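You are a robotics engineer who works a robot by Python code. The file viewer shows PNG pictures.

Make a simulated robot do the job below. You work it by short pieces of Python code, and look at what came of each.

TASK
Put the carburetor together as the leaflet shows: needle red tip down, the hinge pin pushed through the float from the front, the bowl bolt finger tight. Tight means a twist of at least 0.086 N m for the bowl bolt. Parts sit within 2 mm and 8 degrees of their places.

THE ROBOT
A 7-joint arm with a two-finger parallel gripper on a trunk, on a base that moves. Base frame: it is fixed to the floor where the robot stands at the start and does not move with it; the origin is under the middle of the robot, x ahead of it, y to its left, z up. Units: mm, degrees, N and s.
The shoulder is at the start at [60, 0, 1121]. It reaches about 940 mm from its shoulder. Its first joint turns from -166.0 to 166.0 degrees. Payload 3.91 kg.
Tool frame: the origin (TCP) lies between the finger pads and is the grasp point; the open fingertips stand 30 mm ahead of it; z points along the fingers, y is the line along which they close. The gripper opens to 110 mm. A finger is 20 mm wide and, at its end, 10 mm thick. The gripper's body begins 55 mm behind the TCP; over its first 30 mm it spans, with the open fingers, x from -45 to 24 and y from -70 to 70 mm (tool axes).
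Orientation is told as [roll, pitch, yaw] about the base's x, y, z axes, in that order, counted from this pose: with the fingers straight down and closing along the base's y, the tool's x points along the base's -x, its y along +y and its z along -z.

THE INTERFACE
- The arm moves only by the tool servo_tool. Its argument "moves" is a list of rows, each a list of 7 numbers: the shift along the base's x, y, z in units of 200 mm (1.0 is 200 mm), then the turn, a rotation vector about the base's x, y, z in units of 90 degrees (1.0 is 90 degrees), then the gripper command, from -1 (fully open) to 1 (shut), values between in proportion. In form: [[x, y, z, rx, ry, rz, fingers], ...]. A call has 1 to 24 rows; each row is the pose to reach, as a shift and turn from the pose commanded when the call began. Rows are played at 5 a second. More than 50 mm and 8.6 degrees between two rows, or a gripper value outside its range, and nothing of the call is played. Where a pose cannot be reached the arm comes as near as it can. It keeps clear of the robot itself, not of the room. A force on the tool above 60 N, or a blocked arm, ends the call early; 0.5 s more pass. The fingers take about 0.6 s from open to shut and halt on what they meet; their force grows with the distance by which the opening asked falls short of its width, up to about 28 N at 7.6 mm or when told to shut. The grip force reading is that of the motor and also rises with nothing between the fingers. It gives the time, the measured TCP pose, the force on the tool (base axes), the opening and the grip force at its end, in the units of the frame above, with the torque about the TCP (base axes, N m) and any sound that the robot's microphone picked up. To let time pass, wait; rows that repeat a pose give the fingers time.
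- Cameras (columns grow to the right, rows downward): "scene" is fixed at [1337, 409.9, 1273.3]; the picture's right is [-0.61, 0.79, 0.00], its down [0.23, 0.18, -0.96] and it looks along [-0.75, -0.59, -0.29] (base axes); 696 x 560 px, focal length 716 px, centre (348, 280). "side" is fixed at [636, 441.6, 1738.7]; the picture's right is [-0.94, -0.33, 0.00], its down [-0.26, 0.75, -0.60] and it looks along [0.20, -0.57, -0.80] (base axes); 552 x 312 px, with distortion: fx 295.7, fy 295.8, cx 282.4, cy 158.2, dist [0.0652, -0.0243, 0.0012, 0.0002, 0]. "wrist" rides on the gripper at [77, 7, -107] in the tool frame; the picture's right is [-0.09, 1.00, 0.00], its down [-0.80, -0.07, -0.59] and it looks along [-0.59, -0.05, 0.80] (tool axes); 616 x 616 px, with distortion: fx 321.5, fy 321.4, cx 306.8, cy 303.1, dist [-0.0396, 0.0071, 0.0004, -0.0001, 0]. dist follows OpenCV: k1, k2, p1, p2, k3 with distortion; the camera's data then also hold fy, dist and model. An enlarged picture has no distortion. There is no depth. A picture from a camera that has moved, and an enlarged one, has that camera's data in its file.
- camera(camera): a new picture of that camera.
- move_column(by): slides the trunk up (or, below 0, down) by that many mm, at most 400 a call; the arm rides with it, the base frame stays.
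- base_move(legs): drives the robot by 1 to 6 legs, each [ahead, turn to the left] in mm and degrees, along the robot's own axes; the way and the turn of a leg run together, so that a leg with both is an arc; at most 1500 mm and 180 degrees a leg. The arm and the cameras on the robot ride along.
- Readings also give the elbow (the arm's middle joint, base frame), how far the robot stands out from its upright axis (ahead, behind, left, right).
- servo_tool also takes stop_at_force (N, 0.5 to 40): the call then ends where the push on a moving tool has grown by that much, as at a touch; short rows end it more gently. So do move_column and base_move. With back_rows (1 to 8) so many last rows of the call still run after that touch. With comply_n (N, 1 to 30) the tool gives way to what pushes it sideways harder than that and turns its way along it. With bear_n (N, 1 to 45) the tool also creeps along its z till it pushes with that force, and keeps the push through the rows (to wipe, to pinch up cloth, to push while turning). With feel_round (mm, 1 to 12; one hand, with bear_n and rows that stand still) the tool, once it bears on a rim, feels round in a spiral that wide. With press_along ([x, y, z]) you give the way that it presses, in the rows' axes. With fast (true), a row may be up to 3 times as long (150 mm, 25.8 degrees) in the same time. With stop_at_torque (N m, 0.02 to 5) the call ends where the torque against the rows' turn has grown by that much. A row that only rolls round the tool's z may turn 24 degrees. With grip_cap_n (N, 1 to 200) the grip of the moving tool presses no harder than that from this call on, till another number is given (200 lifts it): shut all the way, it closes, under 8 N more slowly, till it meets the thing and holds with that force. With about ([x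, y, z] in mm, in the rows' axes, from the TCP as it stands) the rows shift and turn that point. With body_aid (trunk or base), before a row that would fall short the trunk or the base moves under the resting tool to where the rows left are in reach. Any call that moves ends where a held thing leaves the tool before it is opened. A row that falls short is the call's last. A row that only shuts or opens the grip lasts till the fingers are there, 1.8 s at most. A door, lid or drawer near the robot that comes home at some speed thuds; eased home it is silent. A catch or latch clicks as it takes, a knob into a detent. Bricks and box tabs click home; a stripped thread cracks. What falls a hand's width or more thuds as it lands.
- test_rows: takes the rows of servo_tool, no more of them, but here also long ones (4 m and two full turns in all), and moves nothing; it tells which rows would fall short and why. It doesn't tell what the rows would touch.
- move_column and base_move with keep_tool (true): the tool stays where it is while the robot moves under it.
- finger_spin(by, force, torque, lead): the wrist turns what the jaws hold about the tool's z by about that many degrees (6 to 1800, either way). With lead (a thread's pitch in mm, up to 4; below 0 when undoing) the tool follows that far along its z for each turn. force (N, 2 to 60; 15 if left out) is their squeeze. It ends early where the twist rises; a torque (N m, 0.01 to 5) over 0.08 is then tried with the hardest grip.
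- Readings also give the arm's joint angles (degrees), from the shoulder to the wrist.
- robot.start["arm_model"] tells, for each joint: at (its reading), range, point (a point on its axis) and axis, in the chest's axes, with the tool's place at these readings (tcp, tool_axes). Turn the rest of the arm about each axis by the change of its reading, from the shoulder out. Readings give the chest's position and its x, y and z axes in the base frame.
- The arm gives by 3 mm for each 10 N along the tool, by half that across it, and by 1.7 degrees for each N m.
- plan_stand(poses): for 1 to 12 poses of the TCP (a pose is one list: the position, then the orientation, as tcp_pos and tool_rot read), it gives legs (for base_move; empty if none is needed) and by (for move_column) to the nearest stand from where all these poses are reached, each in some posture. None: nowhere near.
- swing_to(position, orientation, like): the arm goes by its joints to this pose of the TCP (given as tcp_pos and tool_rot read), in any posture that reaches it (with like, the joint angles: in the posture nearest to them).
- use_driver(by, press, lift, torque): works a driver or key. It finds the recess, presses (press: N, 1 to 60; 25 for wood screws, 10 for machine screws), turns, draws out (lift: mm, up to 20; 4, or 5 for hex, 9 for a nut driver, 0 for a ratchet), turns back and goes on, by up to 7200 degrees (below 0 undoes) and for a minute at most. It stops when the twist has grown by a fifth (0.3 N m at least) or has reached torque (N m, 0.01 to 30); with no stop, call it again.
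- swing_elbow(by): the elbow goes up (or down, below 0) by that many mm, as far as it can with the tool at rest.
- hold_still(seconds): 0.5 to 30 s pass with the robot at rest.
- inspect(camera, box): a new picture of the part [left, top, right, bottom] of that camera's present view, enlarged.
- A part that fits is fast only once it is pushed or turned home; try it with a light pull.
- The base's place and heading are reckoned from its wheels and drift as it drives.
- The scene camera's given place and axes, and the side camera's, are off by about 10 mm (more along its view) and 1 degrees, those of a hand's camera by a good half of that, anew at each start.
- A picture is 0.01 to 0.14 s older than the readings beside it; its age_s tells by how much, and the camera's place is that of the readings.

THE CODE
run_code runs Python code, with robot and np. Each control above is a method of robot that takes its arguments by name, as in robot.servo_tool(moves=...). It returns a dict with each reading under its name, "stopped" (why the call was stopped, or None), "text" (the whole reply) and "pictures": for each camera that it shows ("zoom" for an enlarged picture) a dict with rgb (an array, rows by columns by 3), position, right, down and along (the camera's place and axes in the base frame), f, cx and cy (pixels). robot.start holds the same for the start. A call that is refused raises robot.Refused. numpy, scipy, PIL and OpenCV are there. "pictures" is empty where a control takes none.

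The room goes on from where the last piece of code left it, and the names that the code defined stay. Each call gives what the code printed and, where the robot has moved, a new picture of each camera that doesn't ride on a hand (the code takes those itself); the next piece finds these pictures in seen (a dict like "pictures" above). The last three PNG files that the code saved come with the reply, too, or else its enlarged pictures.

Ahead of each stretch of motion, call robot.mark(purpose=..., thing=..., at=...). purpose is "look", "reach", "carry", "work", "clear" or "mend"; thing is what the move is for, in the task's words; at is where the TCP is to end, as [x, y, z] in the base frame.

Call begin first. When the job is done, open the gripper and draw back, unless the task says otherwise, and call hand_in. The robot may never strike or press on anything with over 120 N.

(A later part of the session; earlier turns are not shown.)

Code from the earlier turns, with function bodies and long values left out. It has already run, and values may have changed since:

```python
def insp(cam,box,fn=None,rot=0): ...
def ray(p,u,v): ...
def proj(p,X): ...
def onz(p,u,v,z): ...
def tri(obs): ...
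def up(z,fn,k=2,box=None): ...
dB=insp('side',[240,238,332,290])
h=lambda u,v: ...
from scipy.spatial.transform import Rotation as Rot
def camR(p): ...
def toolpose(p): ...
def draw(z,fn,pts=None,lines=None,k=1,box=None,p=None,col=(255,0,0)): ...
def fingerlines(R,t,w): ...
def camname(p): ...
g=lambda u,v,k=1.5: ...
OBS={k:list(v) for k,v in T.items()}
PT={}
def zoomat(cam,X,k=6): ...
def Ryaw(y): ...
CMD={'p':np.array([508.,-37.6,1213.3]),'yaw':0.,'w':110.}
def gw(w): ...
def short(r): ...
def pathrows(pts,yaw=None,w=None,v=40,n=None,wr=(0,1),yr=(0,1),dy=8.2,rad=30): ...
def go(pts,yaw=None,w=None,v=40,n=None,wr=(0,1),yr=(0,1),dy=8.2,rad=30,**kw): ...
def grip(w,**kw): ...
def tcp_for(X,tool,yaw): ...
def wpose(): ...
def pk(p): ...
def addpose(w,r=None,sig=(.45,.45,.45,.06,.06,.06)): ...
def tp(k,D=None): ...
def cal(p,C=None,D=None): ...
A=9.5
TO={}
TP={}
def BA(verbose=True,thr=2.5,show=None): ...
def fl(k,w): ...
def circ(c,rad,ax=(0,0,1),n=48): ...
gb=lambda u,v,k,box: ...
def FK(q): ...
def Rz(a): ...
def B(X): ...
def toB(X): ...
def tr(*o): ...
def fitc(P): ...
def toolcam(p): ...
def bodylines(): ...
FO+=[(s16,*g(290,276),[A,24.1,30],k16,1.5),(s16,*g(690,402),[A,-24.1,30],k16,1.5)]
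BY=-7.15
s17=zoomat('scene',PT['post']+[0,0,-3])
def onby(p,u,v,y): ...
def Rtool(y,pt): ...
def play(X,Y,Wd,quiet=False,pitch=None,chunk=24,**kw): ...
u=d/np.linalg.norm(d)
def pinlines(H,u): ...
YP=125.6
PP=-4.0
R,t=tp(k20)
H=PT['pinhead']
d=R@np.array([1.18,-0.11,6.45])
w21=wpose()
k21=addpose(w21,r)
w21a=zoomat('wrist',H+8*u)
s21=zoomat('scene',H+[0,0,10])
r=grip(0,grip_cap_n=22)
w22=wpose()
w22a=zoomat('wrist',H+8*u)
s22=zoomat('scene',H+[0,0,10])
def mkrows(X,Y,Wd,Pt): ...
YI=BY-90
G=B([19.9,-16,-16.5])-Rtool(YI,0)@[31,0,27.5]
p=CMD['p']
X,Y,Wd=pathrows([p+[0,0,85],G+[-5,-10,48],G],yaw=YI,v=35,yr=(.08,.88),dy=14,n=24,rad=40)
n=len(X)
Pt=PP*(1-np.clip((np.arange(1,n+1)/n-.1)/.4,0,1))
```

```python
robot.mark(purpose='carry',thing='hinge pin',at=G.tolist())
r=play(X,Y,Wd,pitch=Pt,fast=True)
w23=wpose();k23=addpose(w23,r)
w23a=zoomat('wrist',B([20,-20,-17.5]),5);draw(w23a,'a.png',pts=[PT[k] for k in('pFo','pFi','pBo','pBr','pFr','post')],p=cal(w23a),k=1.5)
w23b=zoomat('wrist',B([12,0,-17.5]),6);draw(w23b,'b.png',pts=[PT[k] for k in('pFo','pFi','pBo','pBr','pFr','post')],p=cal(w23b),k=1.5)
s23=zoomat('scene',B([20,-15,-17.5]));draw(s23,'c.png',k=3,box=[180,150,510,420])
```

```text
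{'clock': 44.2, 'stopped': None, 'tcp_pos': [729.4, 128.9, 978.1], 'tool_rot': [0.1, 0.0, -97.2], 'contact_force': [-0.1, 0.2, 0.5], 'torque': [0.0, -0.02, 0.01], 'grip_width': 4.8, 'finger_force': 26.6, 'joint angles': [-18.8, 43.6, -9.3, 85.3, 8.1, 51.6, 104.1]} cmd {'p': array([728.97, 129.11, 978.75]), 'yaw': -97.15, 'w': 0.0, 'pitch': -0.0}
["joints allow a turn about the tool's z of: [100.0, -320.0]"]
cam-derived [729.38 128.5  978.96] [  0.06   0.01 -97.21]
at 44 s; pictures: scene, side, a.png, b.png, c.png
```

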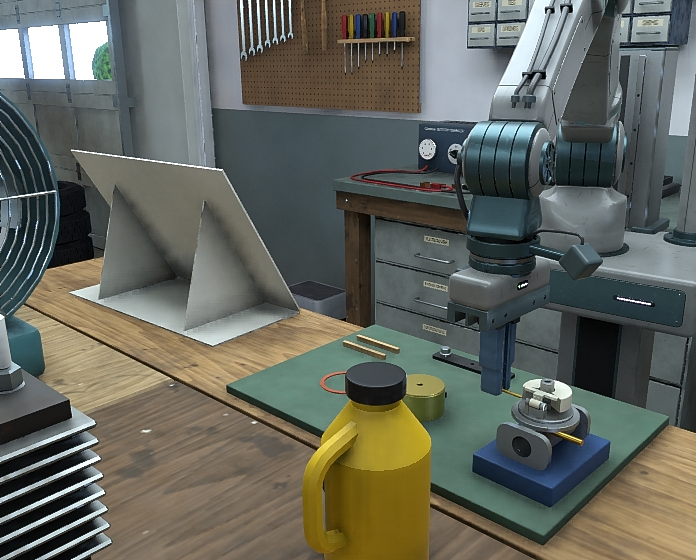

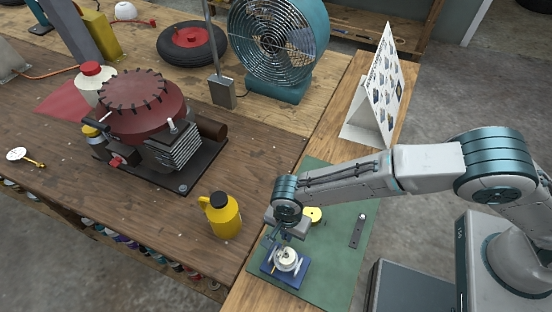

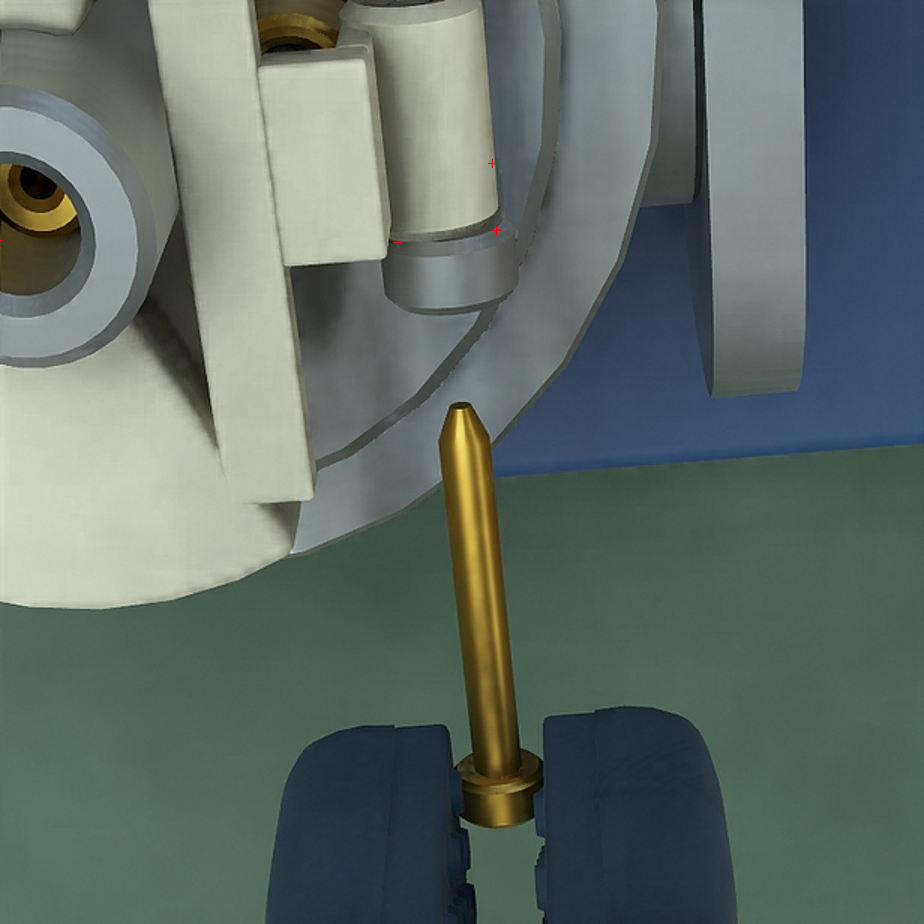

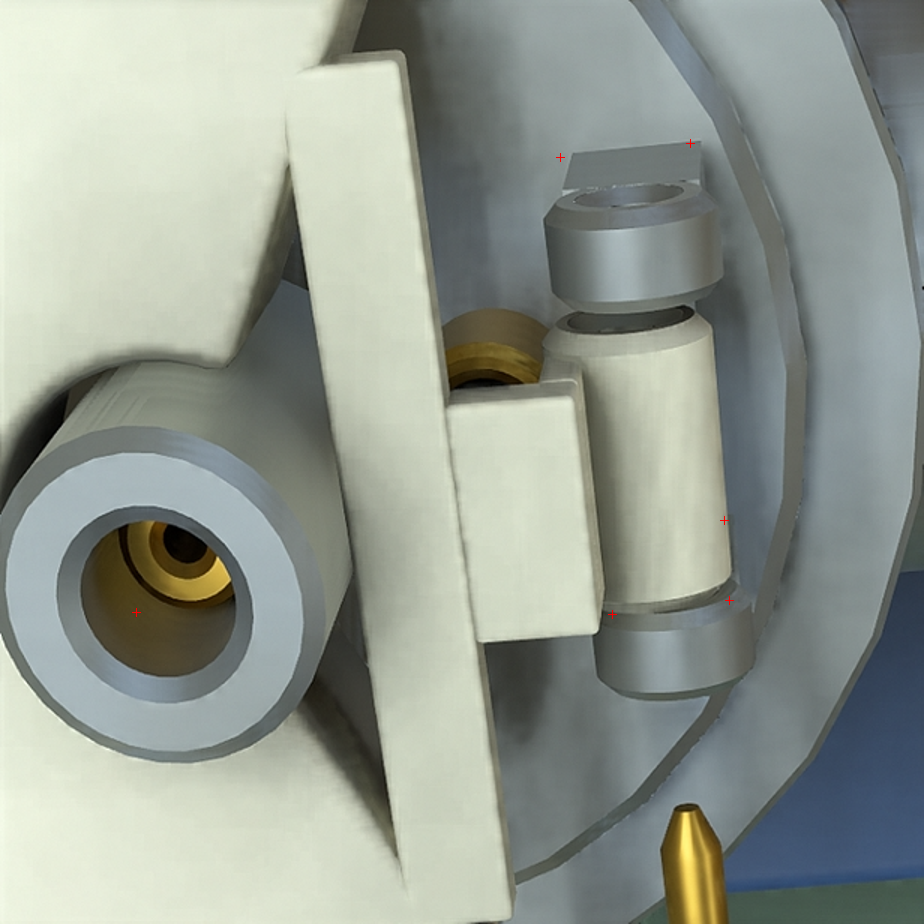

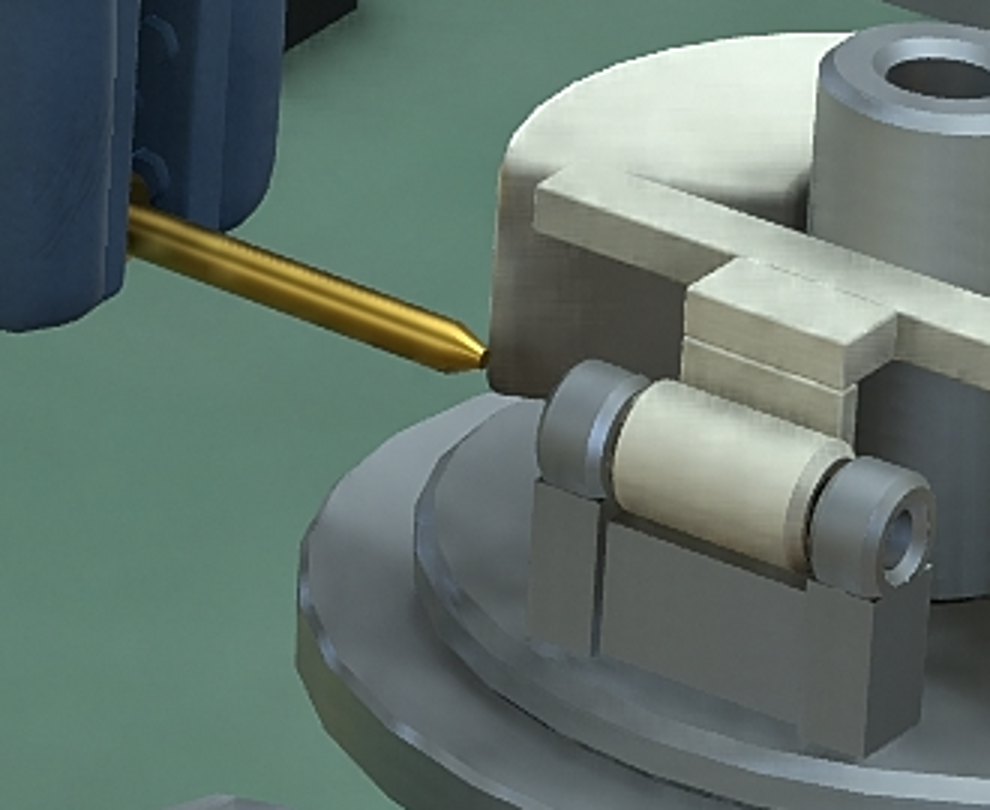

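```python
bx=[180,150]
for k,uv in {'pBo':(700,141),'pBr':(572,154),'post':(154.5,604)}.items(): OBS[k].append((w23b,*g(*uv)))
OBS['holeB']=[(w23b,*g(628,195)),(s23,*gb(905,540,3,bx)),(s17,*gb(478,597,3,[180,220])),(dB,*gb(173,543,9,[205,55]))]
TO['ptip']=[(w23b,*g(686,807),k23,1),(w23a,*g(460,405),k23,1),(s23,*gb(485,358,3,bx),k23,.7)]
BA(show=['post'],thr=5)
R,t=tp(k23);pt_=toB(R@TP['ptip']+t);print('tip',pt_,'holeB',toB(PT['holeB']))
def onbz(p,u,v,z): return toB(onz(cal(p),u,v,PT['post'][2]+z))
def onbx(p,u,v,x):
    o,d=ray(cal(p),u,v);o=toB(o);d=d@Rz(BY);return o+d*(x-o[0])/d[0]
hd=onbz(w23a,*g(499,786),pt_[2]+.3);print('head',hd)
sh=onbx(s23,*gb(140,229.5,3,bx),hd[0]*.85+pt_[0]*.15);print('shaft',sh,'slope',np.degrees(np.arctan2(pt_[2]-sh[2],pt_[1]-sh[1])))
print('front ear sides',onbz(w23b,*g(595,650),-17.5),onbz(w23b,*g(754,636),-17.5))
print('back ear sides',onbz(w23b,*g(545,250),-17.5),onbz(w23b,*g(721,235),-17.5))
print('knuckle mouth',onbz(w23b,*g(630,320),-17.7))
axis=[B([[19.9,-40,-17.5],[19.9,14,-17.5]])]+[circ(B([19.9,y,-17.5]),3.7,Rz(BY)@[0,1,0]) for y in(-9.8,-7.2,7.2,9.8)]
draw(s23,'a.png',lines=axis,p=cal(s23),k=3,box=[180,150,510,420]);draw(w23a,'b.png',lines=axis,p=cal(w23a),k=1.5)
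```

```text
{'wrist': array([-0.07, -4.73,  0.15,  0.23,  0.79, -0.08]), 'scene': array([  3.03,  -1.11, -15.19,  -0.32,  -0.07,   0.84]), 'side': array([-1.31, -1.93,  5.55, -0.  ,  0.29, -0.07])} [0.23 0.25 0.2  0.09 0.08 0.07] rms 0.49086804984449967
pose [576.   -56.45 909.21] [-0.1   0.57  0.17  0.    0.   -0.  ]
pose [577.28 -56.9  903.32] [-0.  0. -0.  0. -0. -0.]
pose [576.31 -58.62 902.89] [-0. -0.  0. -0.  0.  0.]
pose [728.91 128.74 979.09] [-0.48  0.03  0.56  0.02 -0.02  0.01]
post [715.18 178.23 967.67] [0.27 0.23 0.24]
tool jetbot [ 5.92  0.19 44.56] [0.14 0.1  0.21]
tool nsh [ 5.99 -0.01 40.36] [0.13 0.09 0.2 ]
tool fB [ 12.04 -17.59  19.75] [0.16 0.09 0.23]
tool fF [11.54 18.18 19.89] [0.19 0.09 0.27]
tool kB [19.7  -5.78 28.32] [0.17 0.1  0.25]
tool ptip [31.35 -0.05 27.16] [0.17 0.1  0.43]
tip [ 19.81 -16.04 -15.72] holeB [ 19.93  10.5  -17.5 ]
head [ 19.84 -40.87 -15.42]
shaft [ 19.83 -38.41 -15.39] slope -0.8463583499708212
front ear sides [ 16.2   -8.76 -17.5 ] [ 23.73  -8.73 -17.5 ]
back ear sides [ 16.08   8.64 -17.5 ] [ 23.77   8.61 -17.5 ]
knuckle mouth [ 19.44   5.48 -17.7 ]
at 44 s; pictures: a.png, b.png
```

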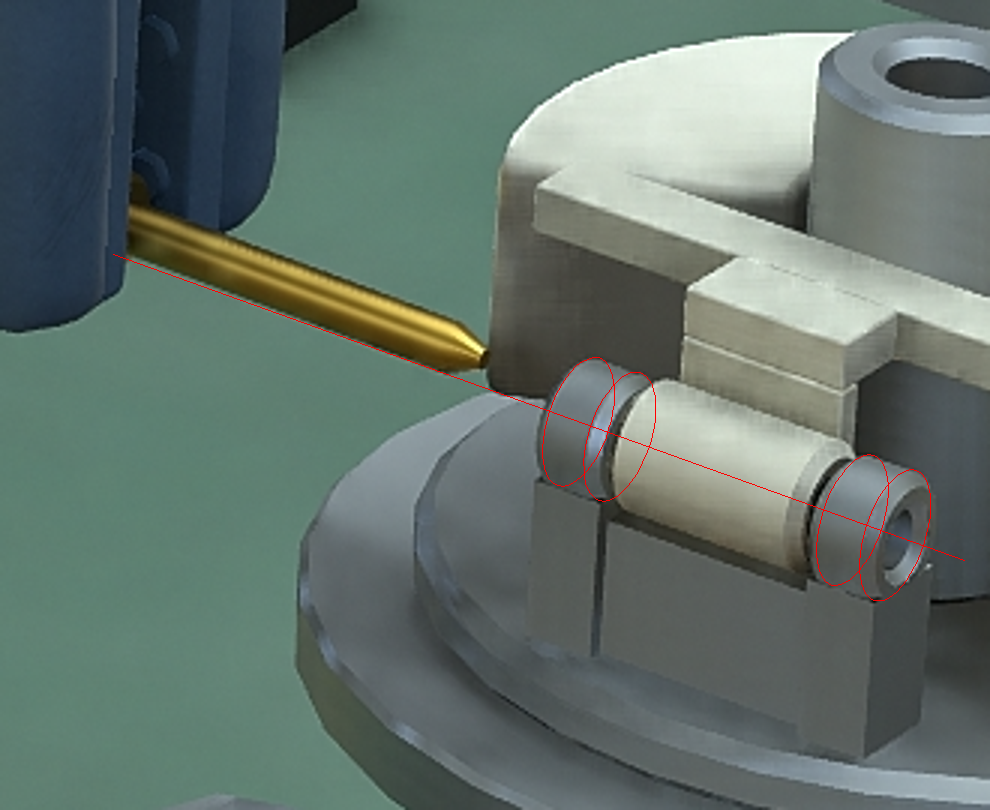

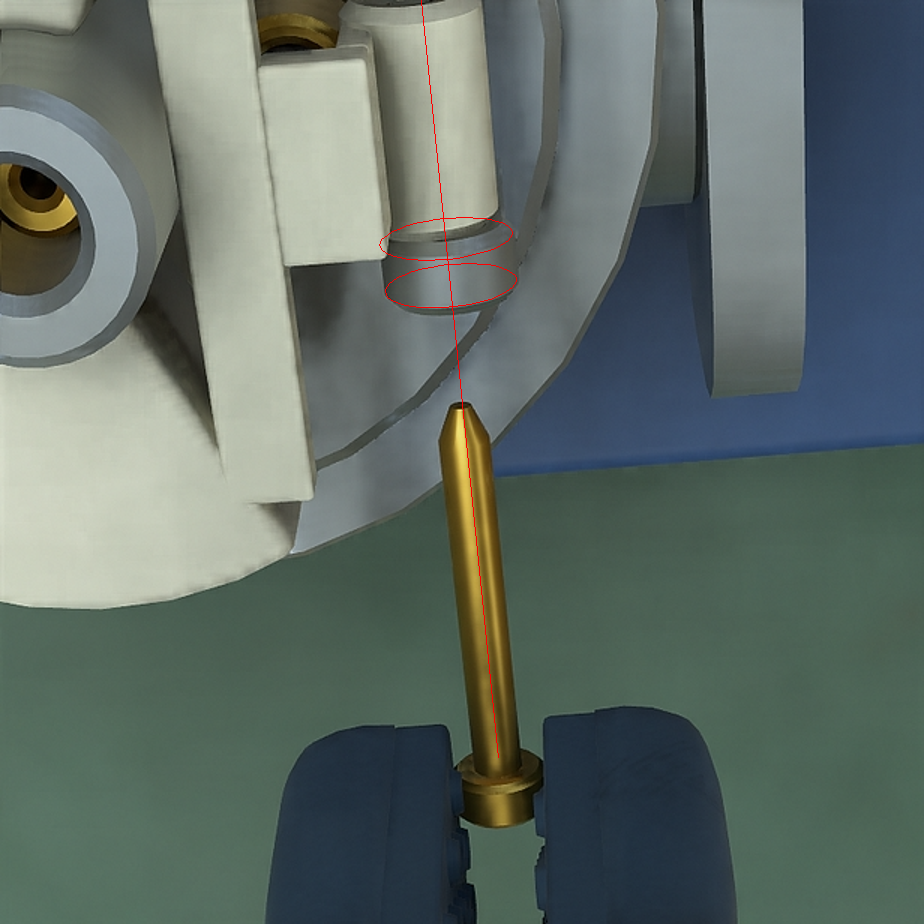

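```python
robot.mark(purpose='work',thing='hinge pin',at=(CMD['p']+Rz(BY)@[0.1,13.2,-2.2]).tolist())
p=CMD['p'];d=Rz(BY)@[0.1,4.4,-2.2]
r=play([p+d*f for f in(.4,.8,1)],[YI]*3,[0]*3,pitch=0.8)
def pinlook(y=-12):
    w=wpose();k=addpose(w,r)
    a=zoomat('wrist',B([15,y,-17.5]),5);s=zoomat('scene',B([20,-15,-17.5]))
    draw(a,'a.png',k=1.5);draw(s,'b.png',lines=axis[:1],p=cal(s),k=3,box=[180,150,510,420]);return k,a,s
k24,w24a,s24=pinlook()
```

```text
{'clock': 45.0, 'stopped': None, 'tcp_pos': [730.0, 133.1, 975.9], 'tool_rot': [-0.1, 0.8, -97.2], 'contact_force': [0.0, 0.0, -0.6], 'torque': [-0.02, -0.01, 0.06], 'grip_width': 4.8, 'finger_force': 26.9, 'joint angles': [-18.5, 43.9, -8.7, 85.2, 8.8, 51.4, 103.8]} cmd {'p': array([729.62, 133.47, 976.55]), 'yaw': -97.15, 'w': 0.0, 'pitch': 0.8}
["joints allow a turn about the tool's z of: [100.0, -320.0]"]
cam-derived [729.42 133.25 977.08] [ -0.06   0.84 -97.08]
at 45 s; pictures: scene, side, a.png, b.png
```

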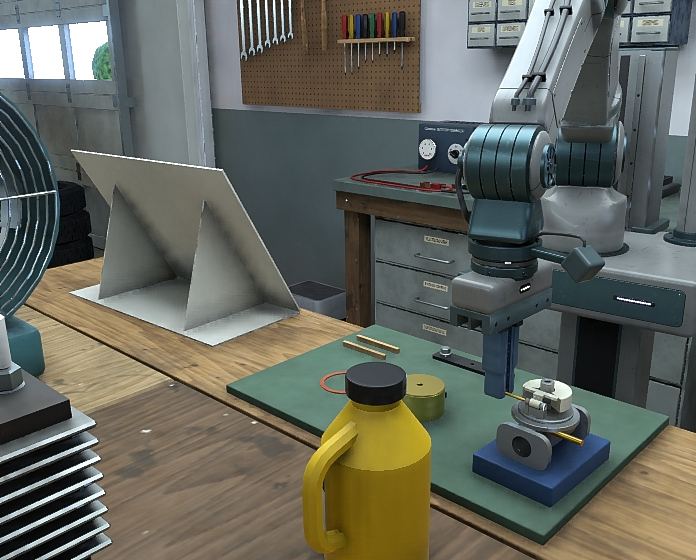

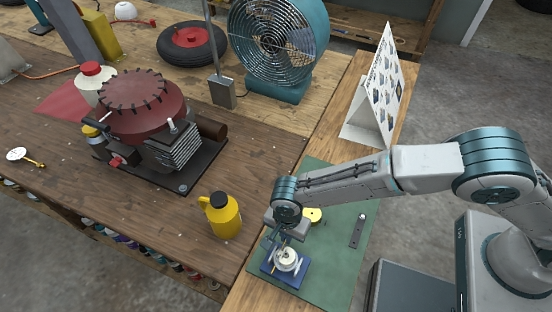

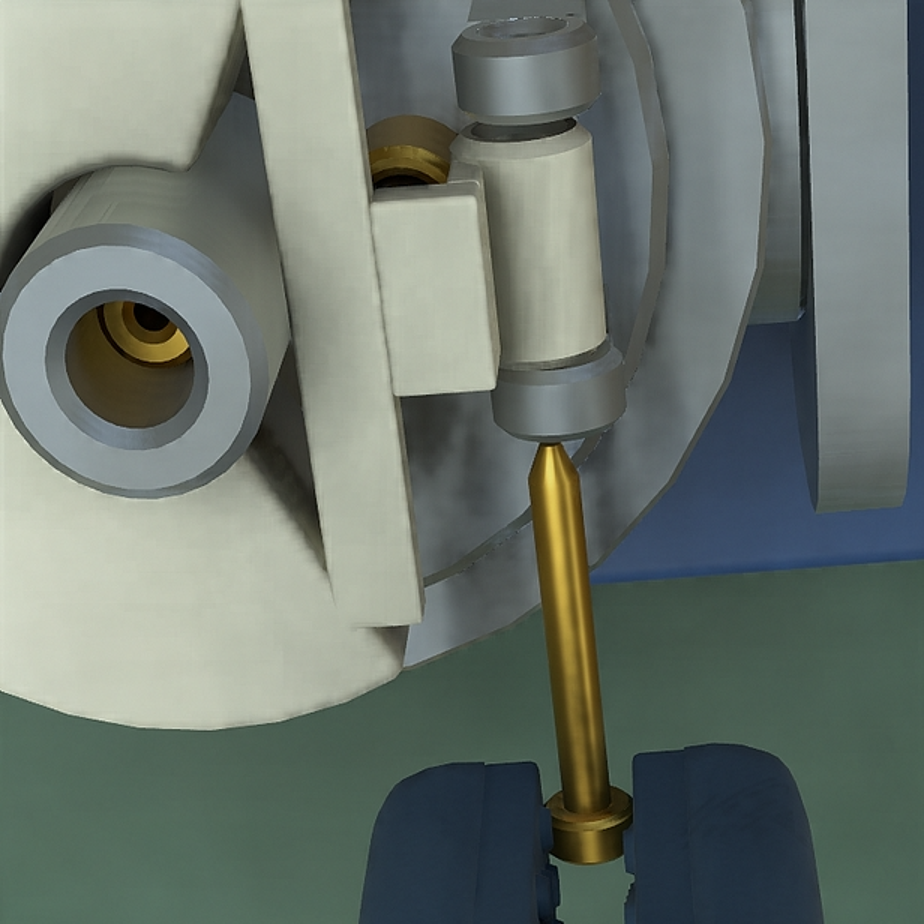

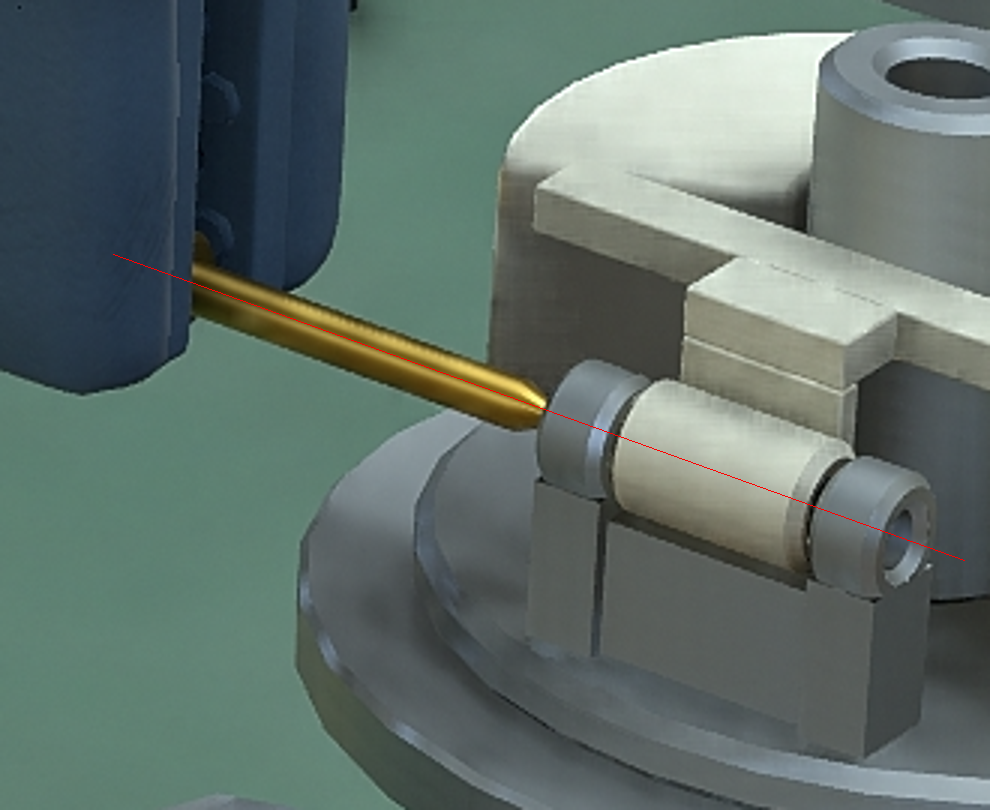

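```python
OBS['post'].append((w24a,*g(128,368)));OBS['holeB'].append((w24a,*g(522,28)))
TO['ptip']+=[(w24a,*g(549.5,443),k24,1),(s24,*gb(548,416,3,bx),k24,1)]
BA(verbose=False)
R,t=tp(k24);pt_=toB(R@TP['ptip']+t);print('tip',pt_,'holeB',toB(PT['holeB']),t-CMD['p'])
hd=onbz(w24a,*g(589,823),pt_[2]);print('head',hd)
print(onbx(s24,*gb(210,289,3,bx),hd[0]),onbx(s24,*gb(500,399,3,bx),pt_[0]))
```

```text
tip [ 19.12 -11.79 -18.11] holeB [ 19.91  10.48 -17.5 ] [-0.66 -0.65  0.02]
head [ 19.21 -36.65 -18.11]
[ 19.21 -34.01 -17.86] [ 19.12 -15.21 -18.27]
at 45 s; pictures: none, as the robot has not moved
```

```python
from scipy.ndimage import map_coordinates
def shaftz(s,x,ys,z0=-17.5,show=True):
    im=s['rgb'].astype(float);br=(im[...,0]-im[...,2])/(im.sum(-1)+30);out=[]
    for y in ys:
        zs=np.arange(z0-4,z0+4,.02);uv=proj(cal(s),B(np.c_[np.full(len(zs),x),np.full(len(zs),y),zs]))
        b=map_coordinates(br,[uv[:,1],uv[:,0]],order=1);m=np.where(b>.1)[0]
        if len(m): out.append((y,(zs[m[0]]+zs[m[-1]])/2,zs[m[-1]]-zs[m[0]]))
    o=np.array(out);c=np.polyfit(o[:,0],o[:,1],1)
    if show: print(o.T,'slope',np.degrees(c[0]))
    return c
shaftz(s23,19.82,np.arange(-36,-19,1.5),-15.5);c=shaftz(s24,19.17,np.arange(-32,-15,1.5),-18)
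print(onz(toolcam(w23a),*g(460,405),27.2),onz(toolcam(w24a),*g(549.5,443),27.2),onz(toolcam(w22a),*g(445,127),27.2))
```

```text
[[-36.   -34.5  -33.   -31.5  -30.   -28.5  -27.   -25.5  -24.   -22.5
  -21.   -19.5 ]
 [-15.47 -15.53 -15.52 -15.54 -15.57 -15.59 -15.6  -15.61 -15.65 -15.67
  -15.71 -15.73]
 [  3.26   3.22   3.32   3.36   3.34   3.3    3.32   3.34   3.34   3.34
    3.34   3.34]] slope -0.8293864586858688
[[-32.   -30.5  -29.   -27.5  -26.   -24.5  -23.   -21.5  -20.   -18.5
  -17.   -15.5 ]
 [-18.07 -18.11 -18.09 -18.11 -18.1  -18.09 -18.11 -18.11 -18.13 -18.11
  -18.12 -18.07]
 [  3.26   3.26   3.34   3.3    3.28   3.34   3.34   3.34   3.34   3.34
    3.32   3.5 ]] slope -0.050751506328574766
[31.29 -0.05 27.2 ] [31.27 -0.05 27.2 ] [31.23 -0.09 27.2 ]
at 45 s; pictures: none, as the robot has not moved
```

```python
p=CMD['p']+Rz(BY)@[0.7,0,0.6]
r=play([p+Rz(BY)@[0,y,0] for y in(0.3,1.2,2.5,4,5.5,7,8.7)],[YI]*7,[0]*7,stop_at_force=4)
k25,w25a,s25=pinlook()
```

```text
{'clock': 46.8, 'stopped': None, 'tcp_pos': [732.2, 141.2, 976.8], 'tool_rot': [0.0, 0.8, -97.2], 'contact_force': [0.2, -0.6, 0.0], 'torque': [0.05, -0.03, 0.03], 'grip_width': 4.8, 'finger_force': 26.8, 'joint angles': [-19.3, 44.4, -8.7, 84.1, 8.8, 52.0, 104.7]} cmd {'p': array([731.39, 142.01, 977.15]), 'yaw': -97.15, 'w': 0.0, 'pitch': 0.8}
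["joints allow a turn about the tool's z of: [100.0, -320.0]"]
cam-derived [731.84 141.61 976.38] [ -0.     0.75 -97.21]
at 47 s; pictures: scene, side, a.png, b.png
```

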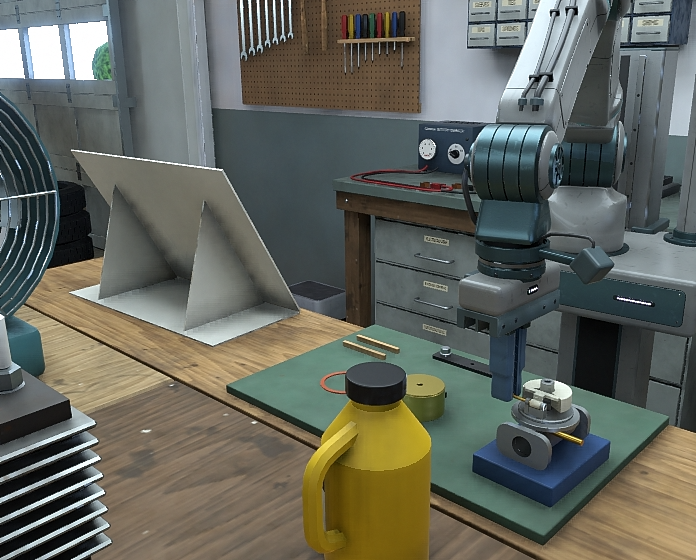

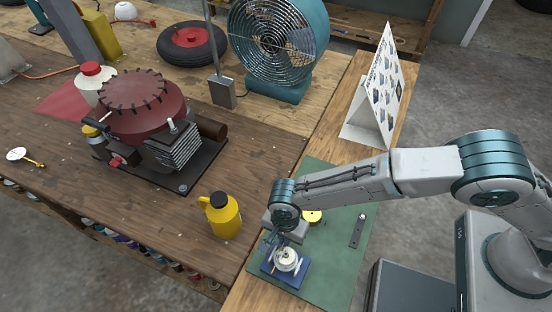

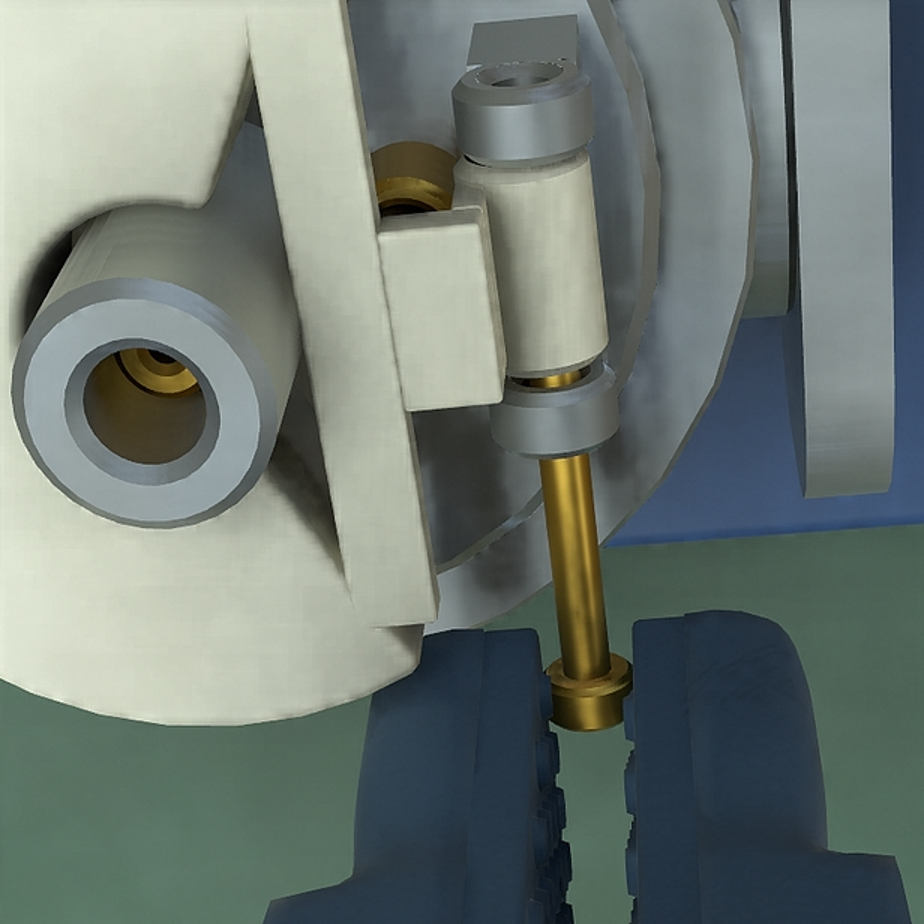

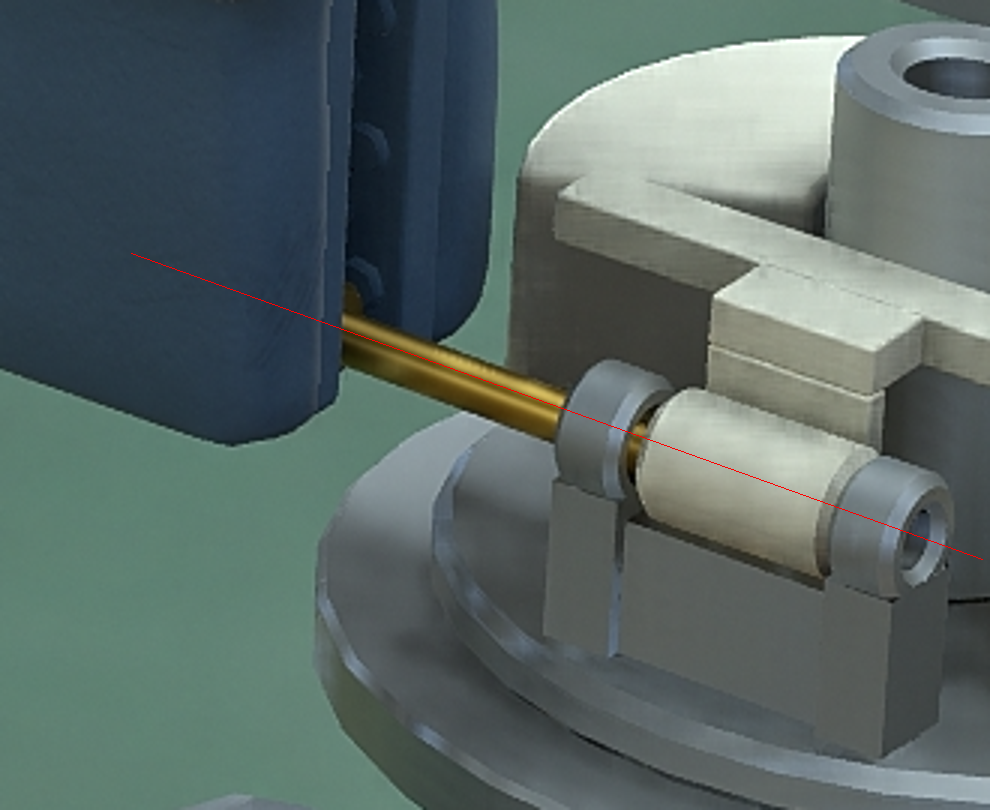

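```python
OBS['post'].append((w25a,*g(141.5,409.5)));OBS['pBo'].append((w25a,*g(577,15)));OBS['pBr'].append((w25a,*g(474,24)))
FO+=[(s25,*gb(337,403,3,bx),[A,2.9,30],k25,2)]
BA(verbose=False)
R,t=tp(k25);print('tool origin',toB(t),'tip (rigid)',toB(R@TP['ptip']+t),t-CMD['p'])
hd=onbz(w25a,*g(589,690),-17.9);print('head',hd)
shaftz(s25,20,np.arange(-23,-13,1.5),-17.8)
fc,_=fitc([onbz(w25a,*g(*uv),-10.2) for uv in[(22,688),(100,714),(165,725),(235,726),(305,714),(370,692),(412,670)]]);print('float circle',fc)
print('finger corners',[toB(R@np.array([10.3,y,30])+t) for y in(-2.4,-12.4,-16)])
```

```text
tool origin [ 20.35 -34.12   9.72] tip (rigid) [ 20.29  -2.52 -17.29] [-0.1  -0.18  0.13]
head [ 20.33 -27.71 -17.9 ]
[[-23.   -21.5  -20.   -18.5  -17.   -15.5  -14.  ]
 [-17.79 -17.83 -17.83 -17.86 -17.84 -17.83 -17.8 ]
 [  3.26   3.26   3.34   3.32   3.28   3.42   3.48]] slope -0.0545674090601112
float circle [-0.73 -1.39 22.77]
finger corners [array([ 17.95, -23.4 , -20.13]), array([  7.95, -23.39, -20.13]), array([  4.35, -23.39, -20.13])]
at 47 s; pictures: none, as the robot has not moved
```

```python
r=grip(12.3)
k26,w26a,s26=pinlook()
```

```text
{'clock': 47.4, 'stopped': None, 'tcp_pos': [732.2, 141.4, 976.6], 'tool_rot': [0.0, 0.9, -97.2], 'contact_force': [0.6, 0.1, 0.2], 'torque': [-0.03, 0.0, 0.02], 'grip_width': 12.5, 'finger_force': 0.0, 'joint angles': [-19.3, 44.4, -8.7, 84.1, 8.8, 52.0, 104.7]} cmd {'p': array([731.39, 142.01, 977.15]), 'yaw': -97.15, 'w': 12.3, 'pitch': 0.8}
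['mean force: [-0.42, -0.04, -0.44]', "joints allow a turn about the tool's z of: [100.0, -320.0]"]
cam-derived [731.93 141.83 976.17] [ -0.01   0.76 -97.21]
at 47 s; pictures: scene, side, a.png, b.png
```

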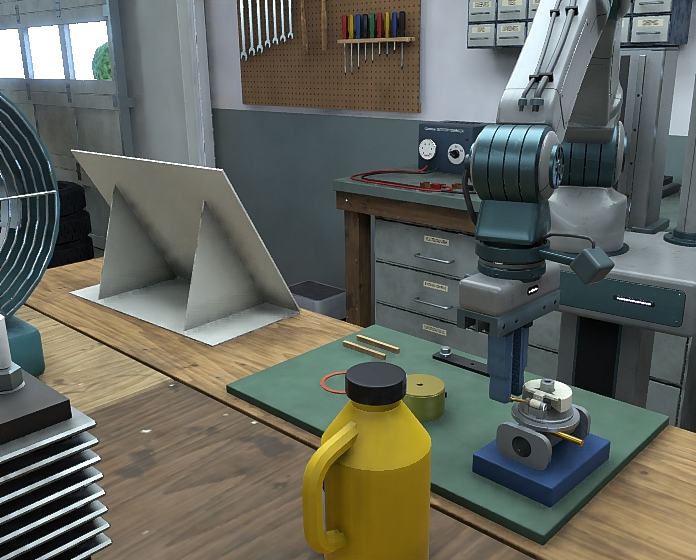

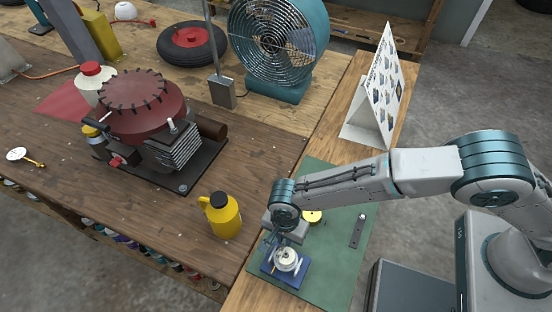

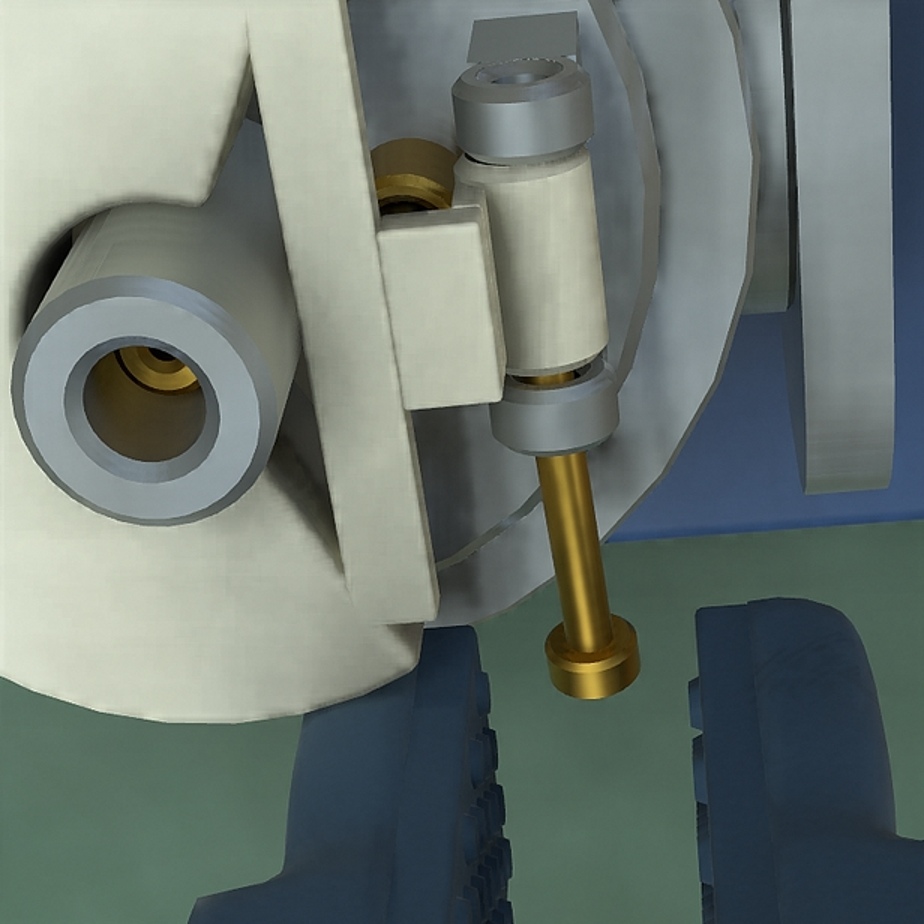

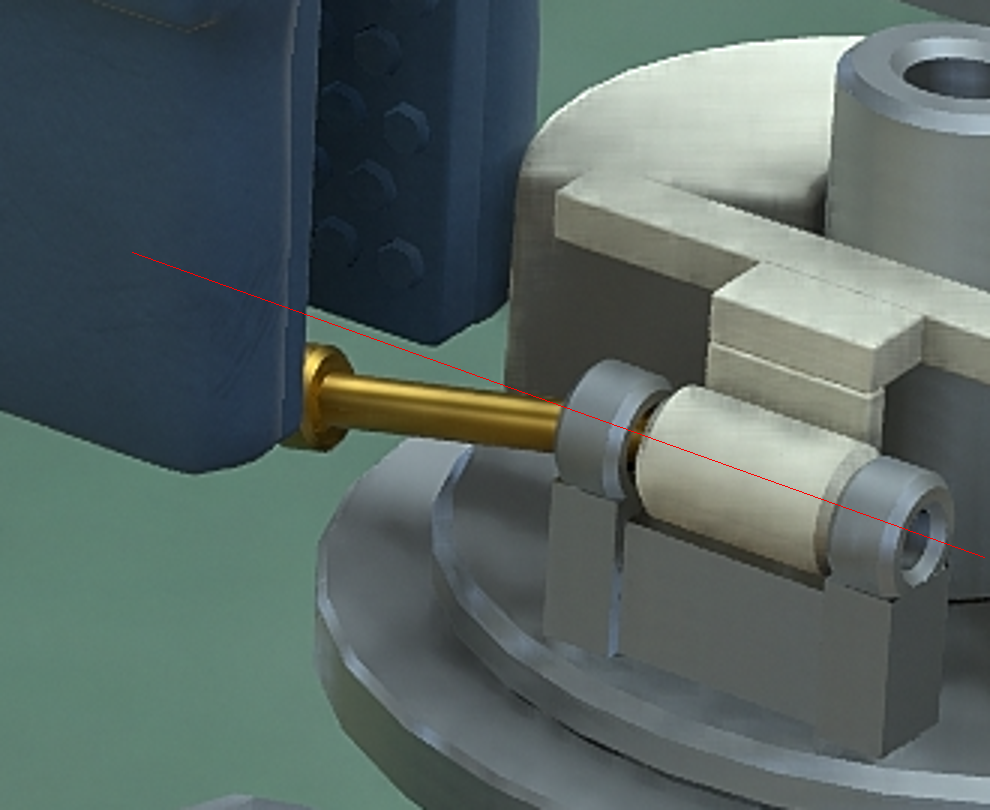

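```python
OBS['post'].append((w26a,*g(141.5,407)));OBS['pBo'].append((w26a,*g(577,12)));OBS['pBr'].append((w26a,*g(474,21)))
BA(verbose=False)
c=shaftz(s26,20.2,np.arange(-23,-13,1.5),-19.8);print('z at -27.4',np.polyval(c,-27.4),'at ear',np.polyval(c,-8.5))
print('head',onbz(w26a,*g(592,656),np.polyval(c,-27.4)))
p=CMD['p'];D=[[0,-4,0],[0,-8,-.5],[1,-8.7,-2.2],[2.3,-8.6,-3.9],[3.1,-8.2,-4.8],[3.1,-7.7,-4.9]]
robot.mark(purpose='reach',thing='hinge pin',at=(p+Rz(BY)@D[-1]).tolist())
r=play([p+Rz(BY)@d for d in D],[YI]*6,[12.3,12.3,12.3,12.3,0,0])
k27,w27a,s27=pinlook()
```

```text
[[-23.   -21.5  -20.   -18.5  -17.   -15.5  -14.  ]
 [-20.84 -20.51 -20.15 -19.82 -19.51 -19.14 -18.77]
 [  3.28   3.3    3.26   3.28   3.3    3.32   3.38]] slope 13.082536322153537
z at -27.4 -21.852166666666708 at ear -17.536666666666793
head [ 20.49 -27.61 -21.85]
{'clock': 48.9, 'stopped': None, 'tcp_pos': [733.1, 134.3, 972.3], 'tool_rot': [-0.2, 0.8, -97.0], 'contact_force': [0.2, -0.1, -0.6], 'torque': [-0.02, -0.01, 0.02], 'grip_width': 0.1, 'finger_force': 10.8, 'joint angles': [-18.5, 44.8, -8.7, 84.2, 8.9, 51.5, 103.8]} cmd {'p': array([733.51, 133.99, 972.25]), 'yaw': -97.15, 'w': 0.0, 'pitch': 0.8}
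["joints allow a turn about the tool's z of: [100.0, -320.0]"]
cam-derived [732.51 133.3  971.46] [ -0.2    0.79 -97.11]
at 49 s; pictures: scene, side, a.png, b.png
```

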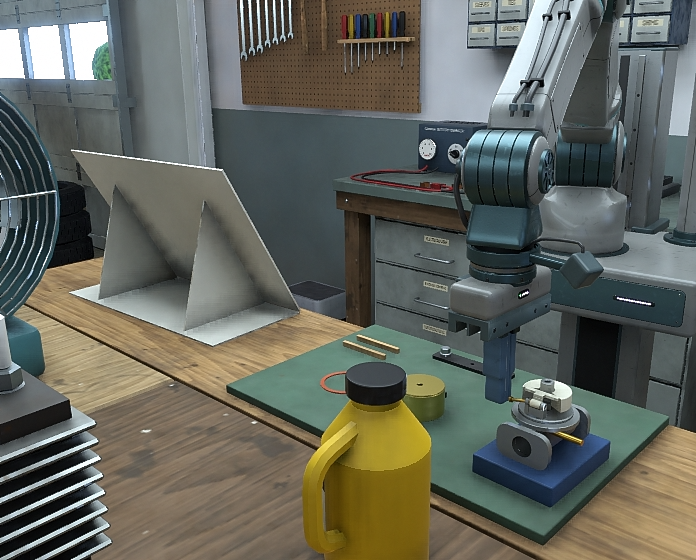

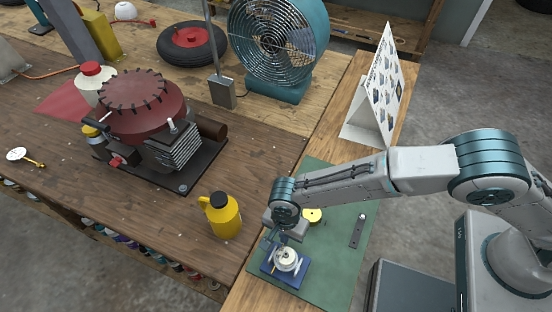

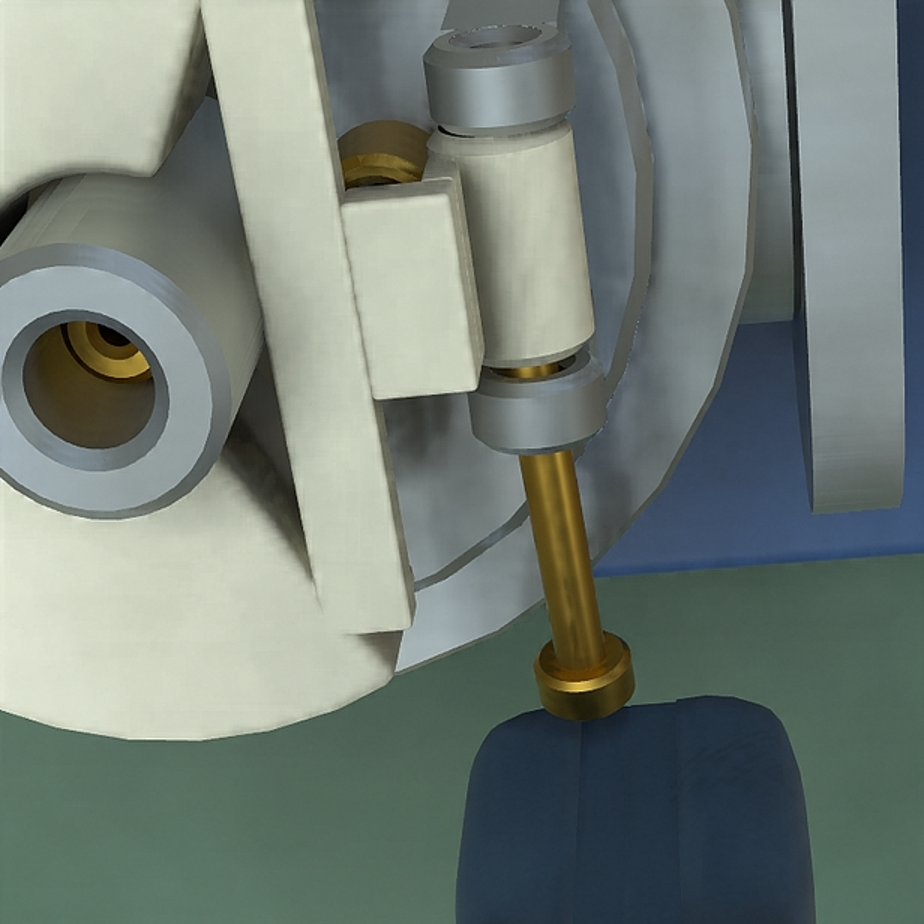

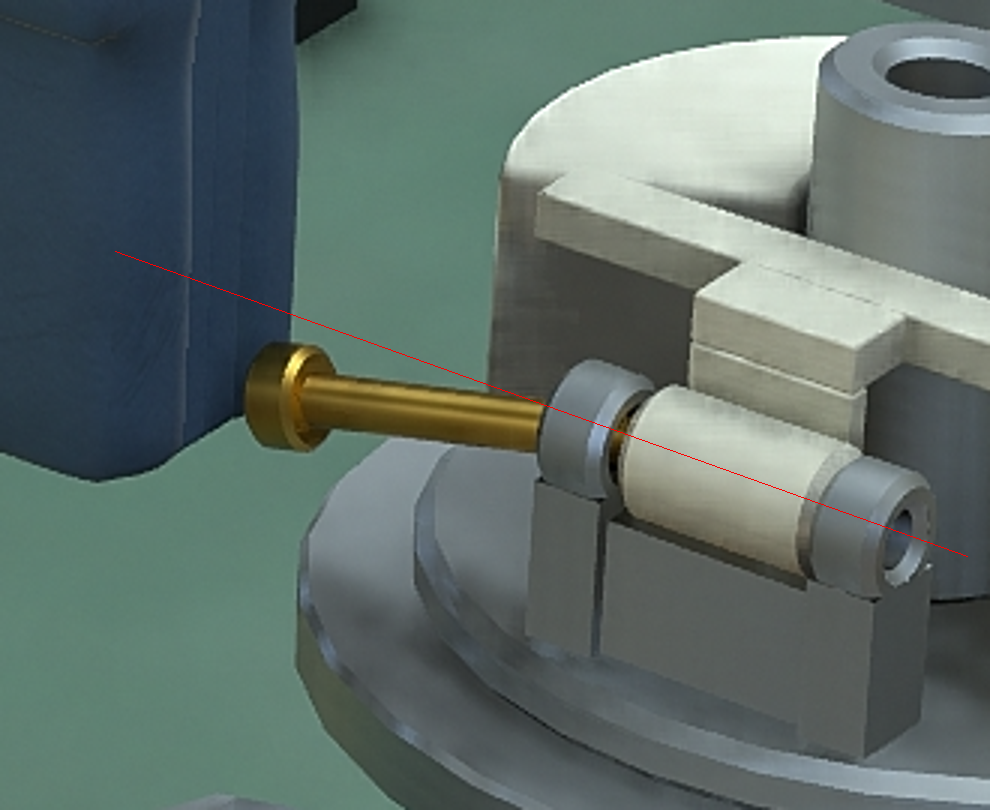

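```python
OBS['post'].append((w27a,*g(85.5,389.5)));OBS['holeB'].append((w27a,*g(494,37)))
FO+=[(s27,*gb(211,432,3,bx),[A,0,30],k27,2)]
BA(verbose=False)
R,t=tp(k27);print('finger corners',[toB(R@np.array([9.7,y,30])+t) for y in(0,-10)],t-CMD['p'])
p=CMD['p'];D=[[0,1.5,.1],[0,3,1.3],[0,4.5,2.5],[-.1,6,3.2],[-.2,8,3.8],[-.2,9.5,4.1]]
robot.mark(purpose='work',thing='hinge pin',at=(p+Rz(BY)@[0,18,5]).tolist())
r=play([p+Rz(BY)@d for d in D],[YI]*6,[0]*6,stop_at_force=4)
k28,w28a,s28=pinlook(-8)
```

```text
finger corners [array([ 22.99, -31.34, -24.86]), array([ 12.99, -31.35, -24.82])] [-0.37  0.17  0.19]
{'clock': 50.5, 'stopped': None, 'tcp_pos': [735.1, 144.6, 976.1], 'tool_rot': [-0.1, 0.8, -97.0], 'contact_force': [0.1, 0.3, -0.9], 'torque': [-0.03, 0.02, 0.03], 'grip_width': 0.1, 'finger_force': 10.9, 'joint angles': [-19.4, 44.9, -8.8, 83.2, 8.9, 52.4, 104.8]} cmd {'p': array([734.5 , 143.44, 976.35]), 'yaw': -97.15, 'w': 0.0, 'pitch': 0.8}
["joints allow a turn about the tool's z of: [100.0, -320.0]"]
cam-derived [733.53 145.63 976.73] [ -0.13   0.8  -97.2 ]
at 50 s; pictures: scene, side, a.png, b.png
```

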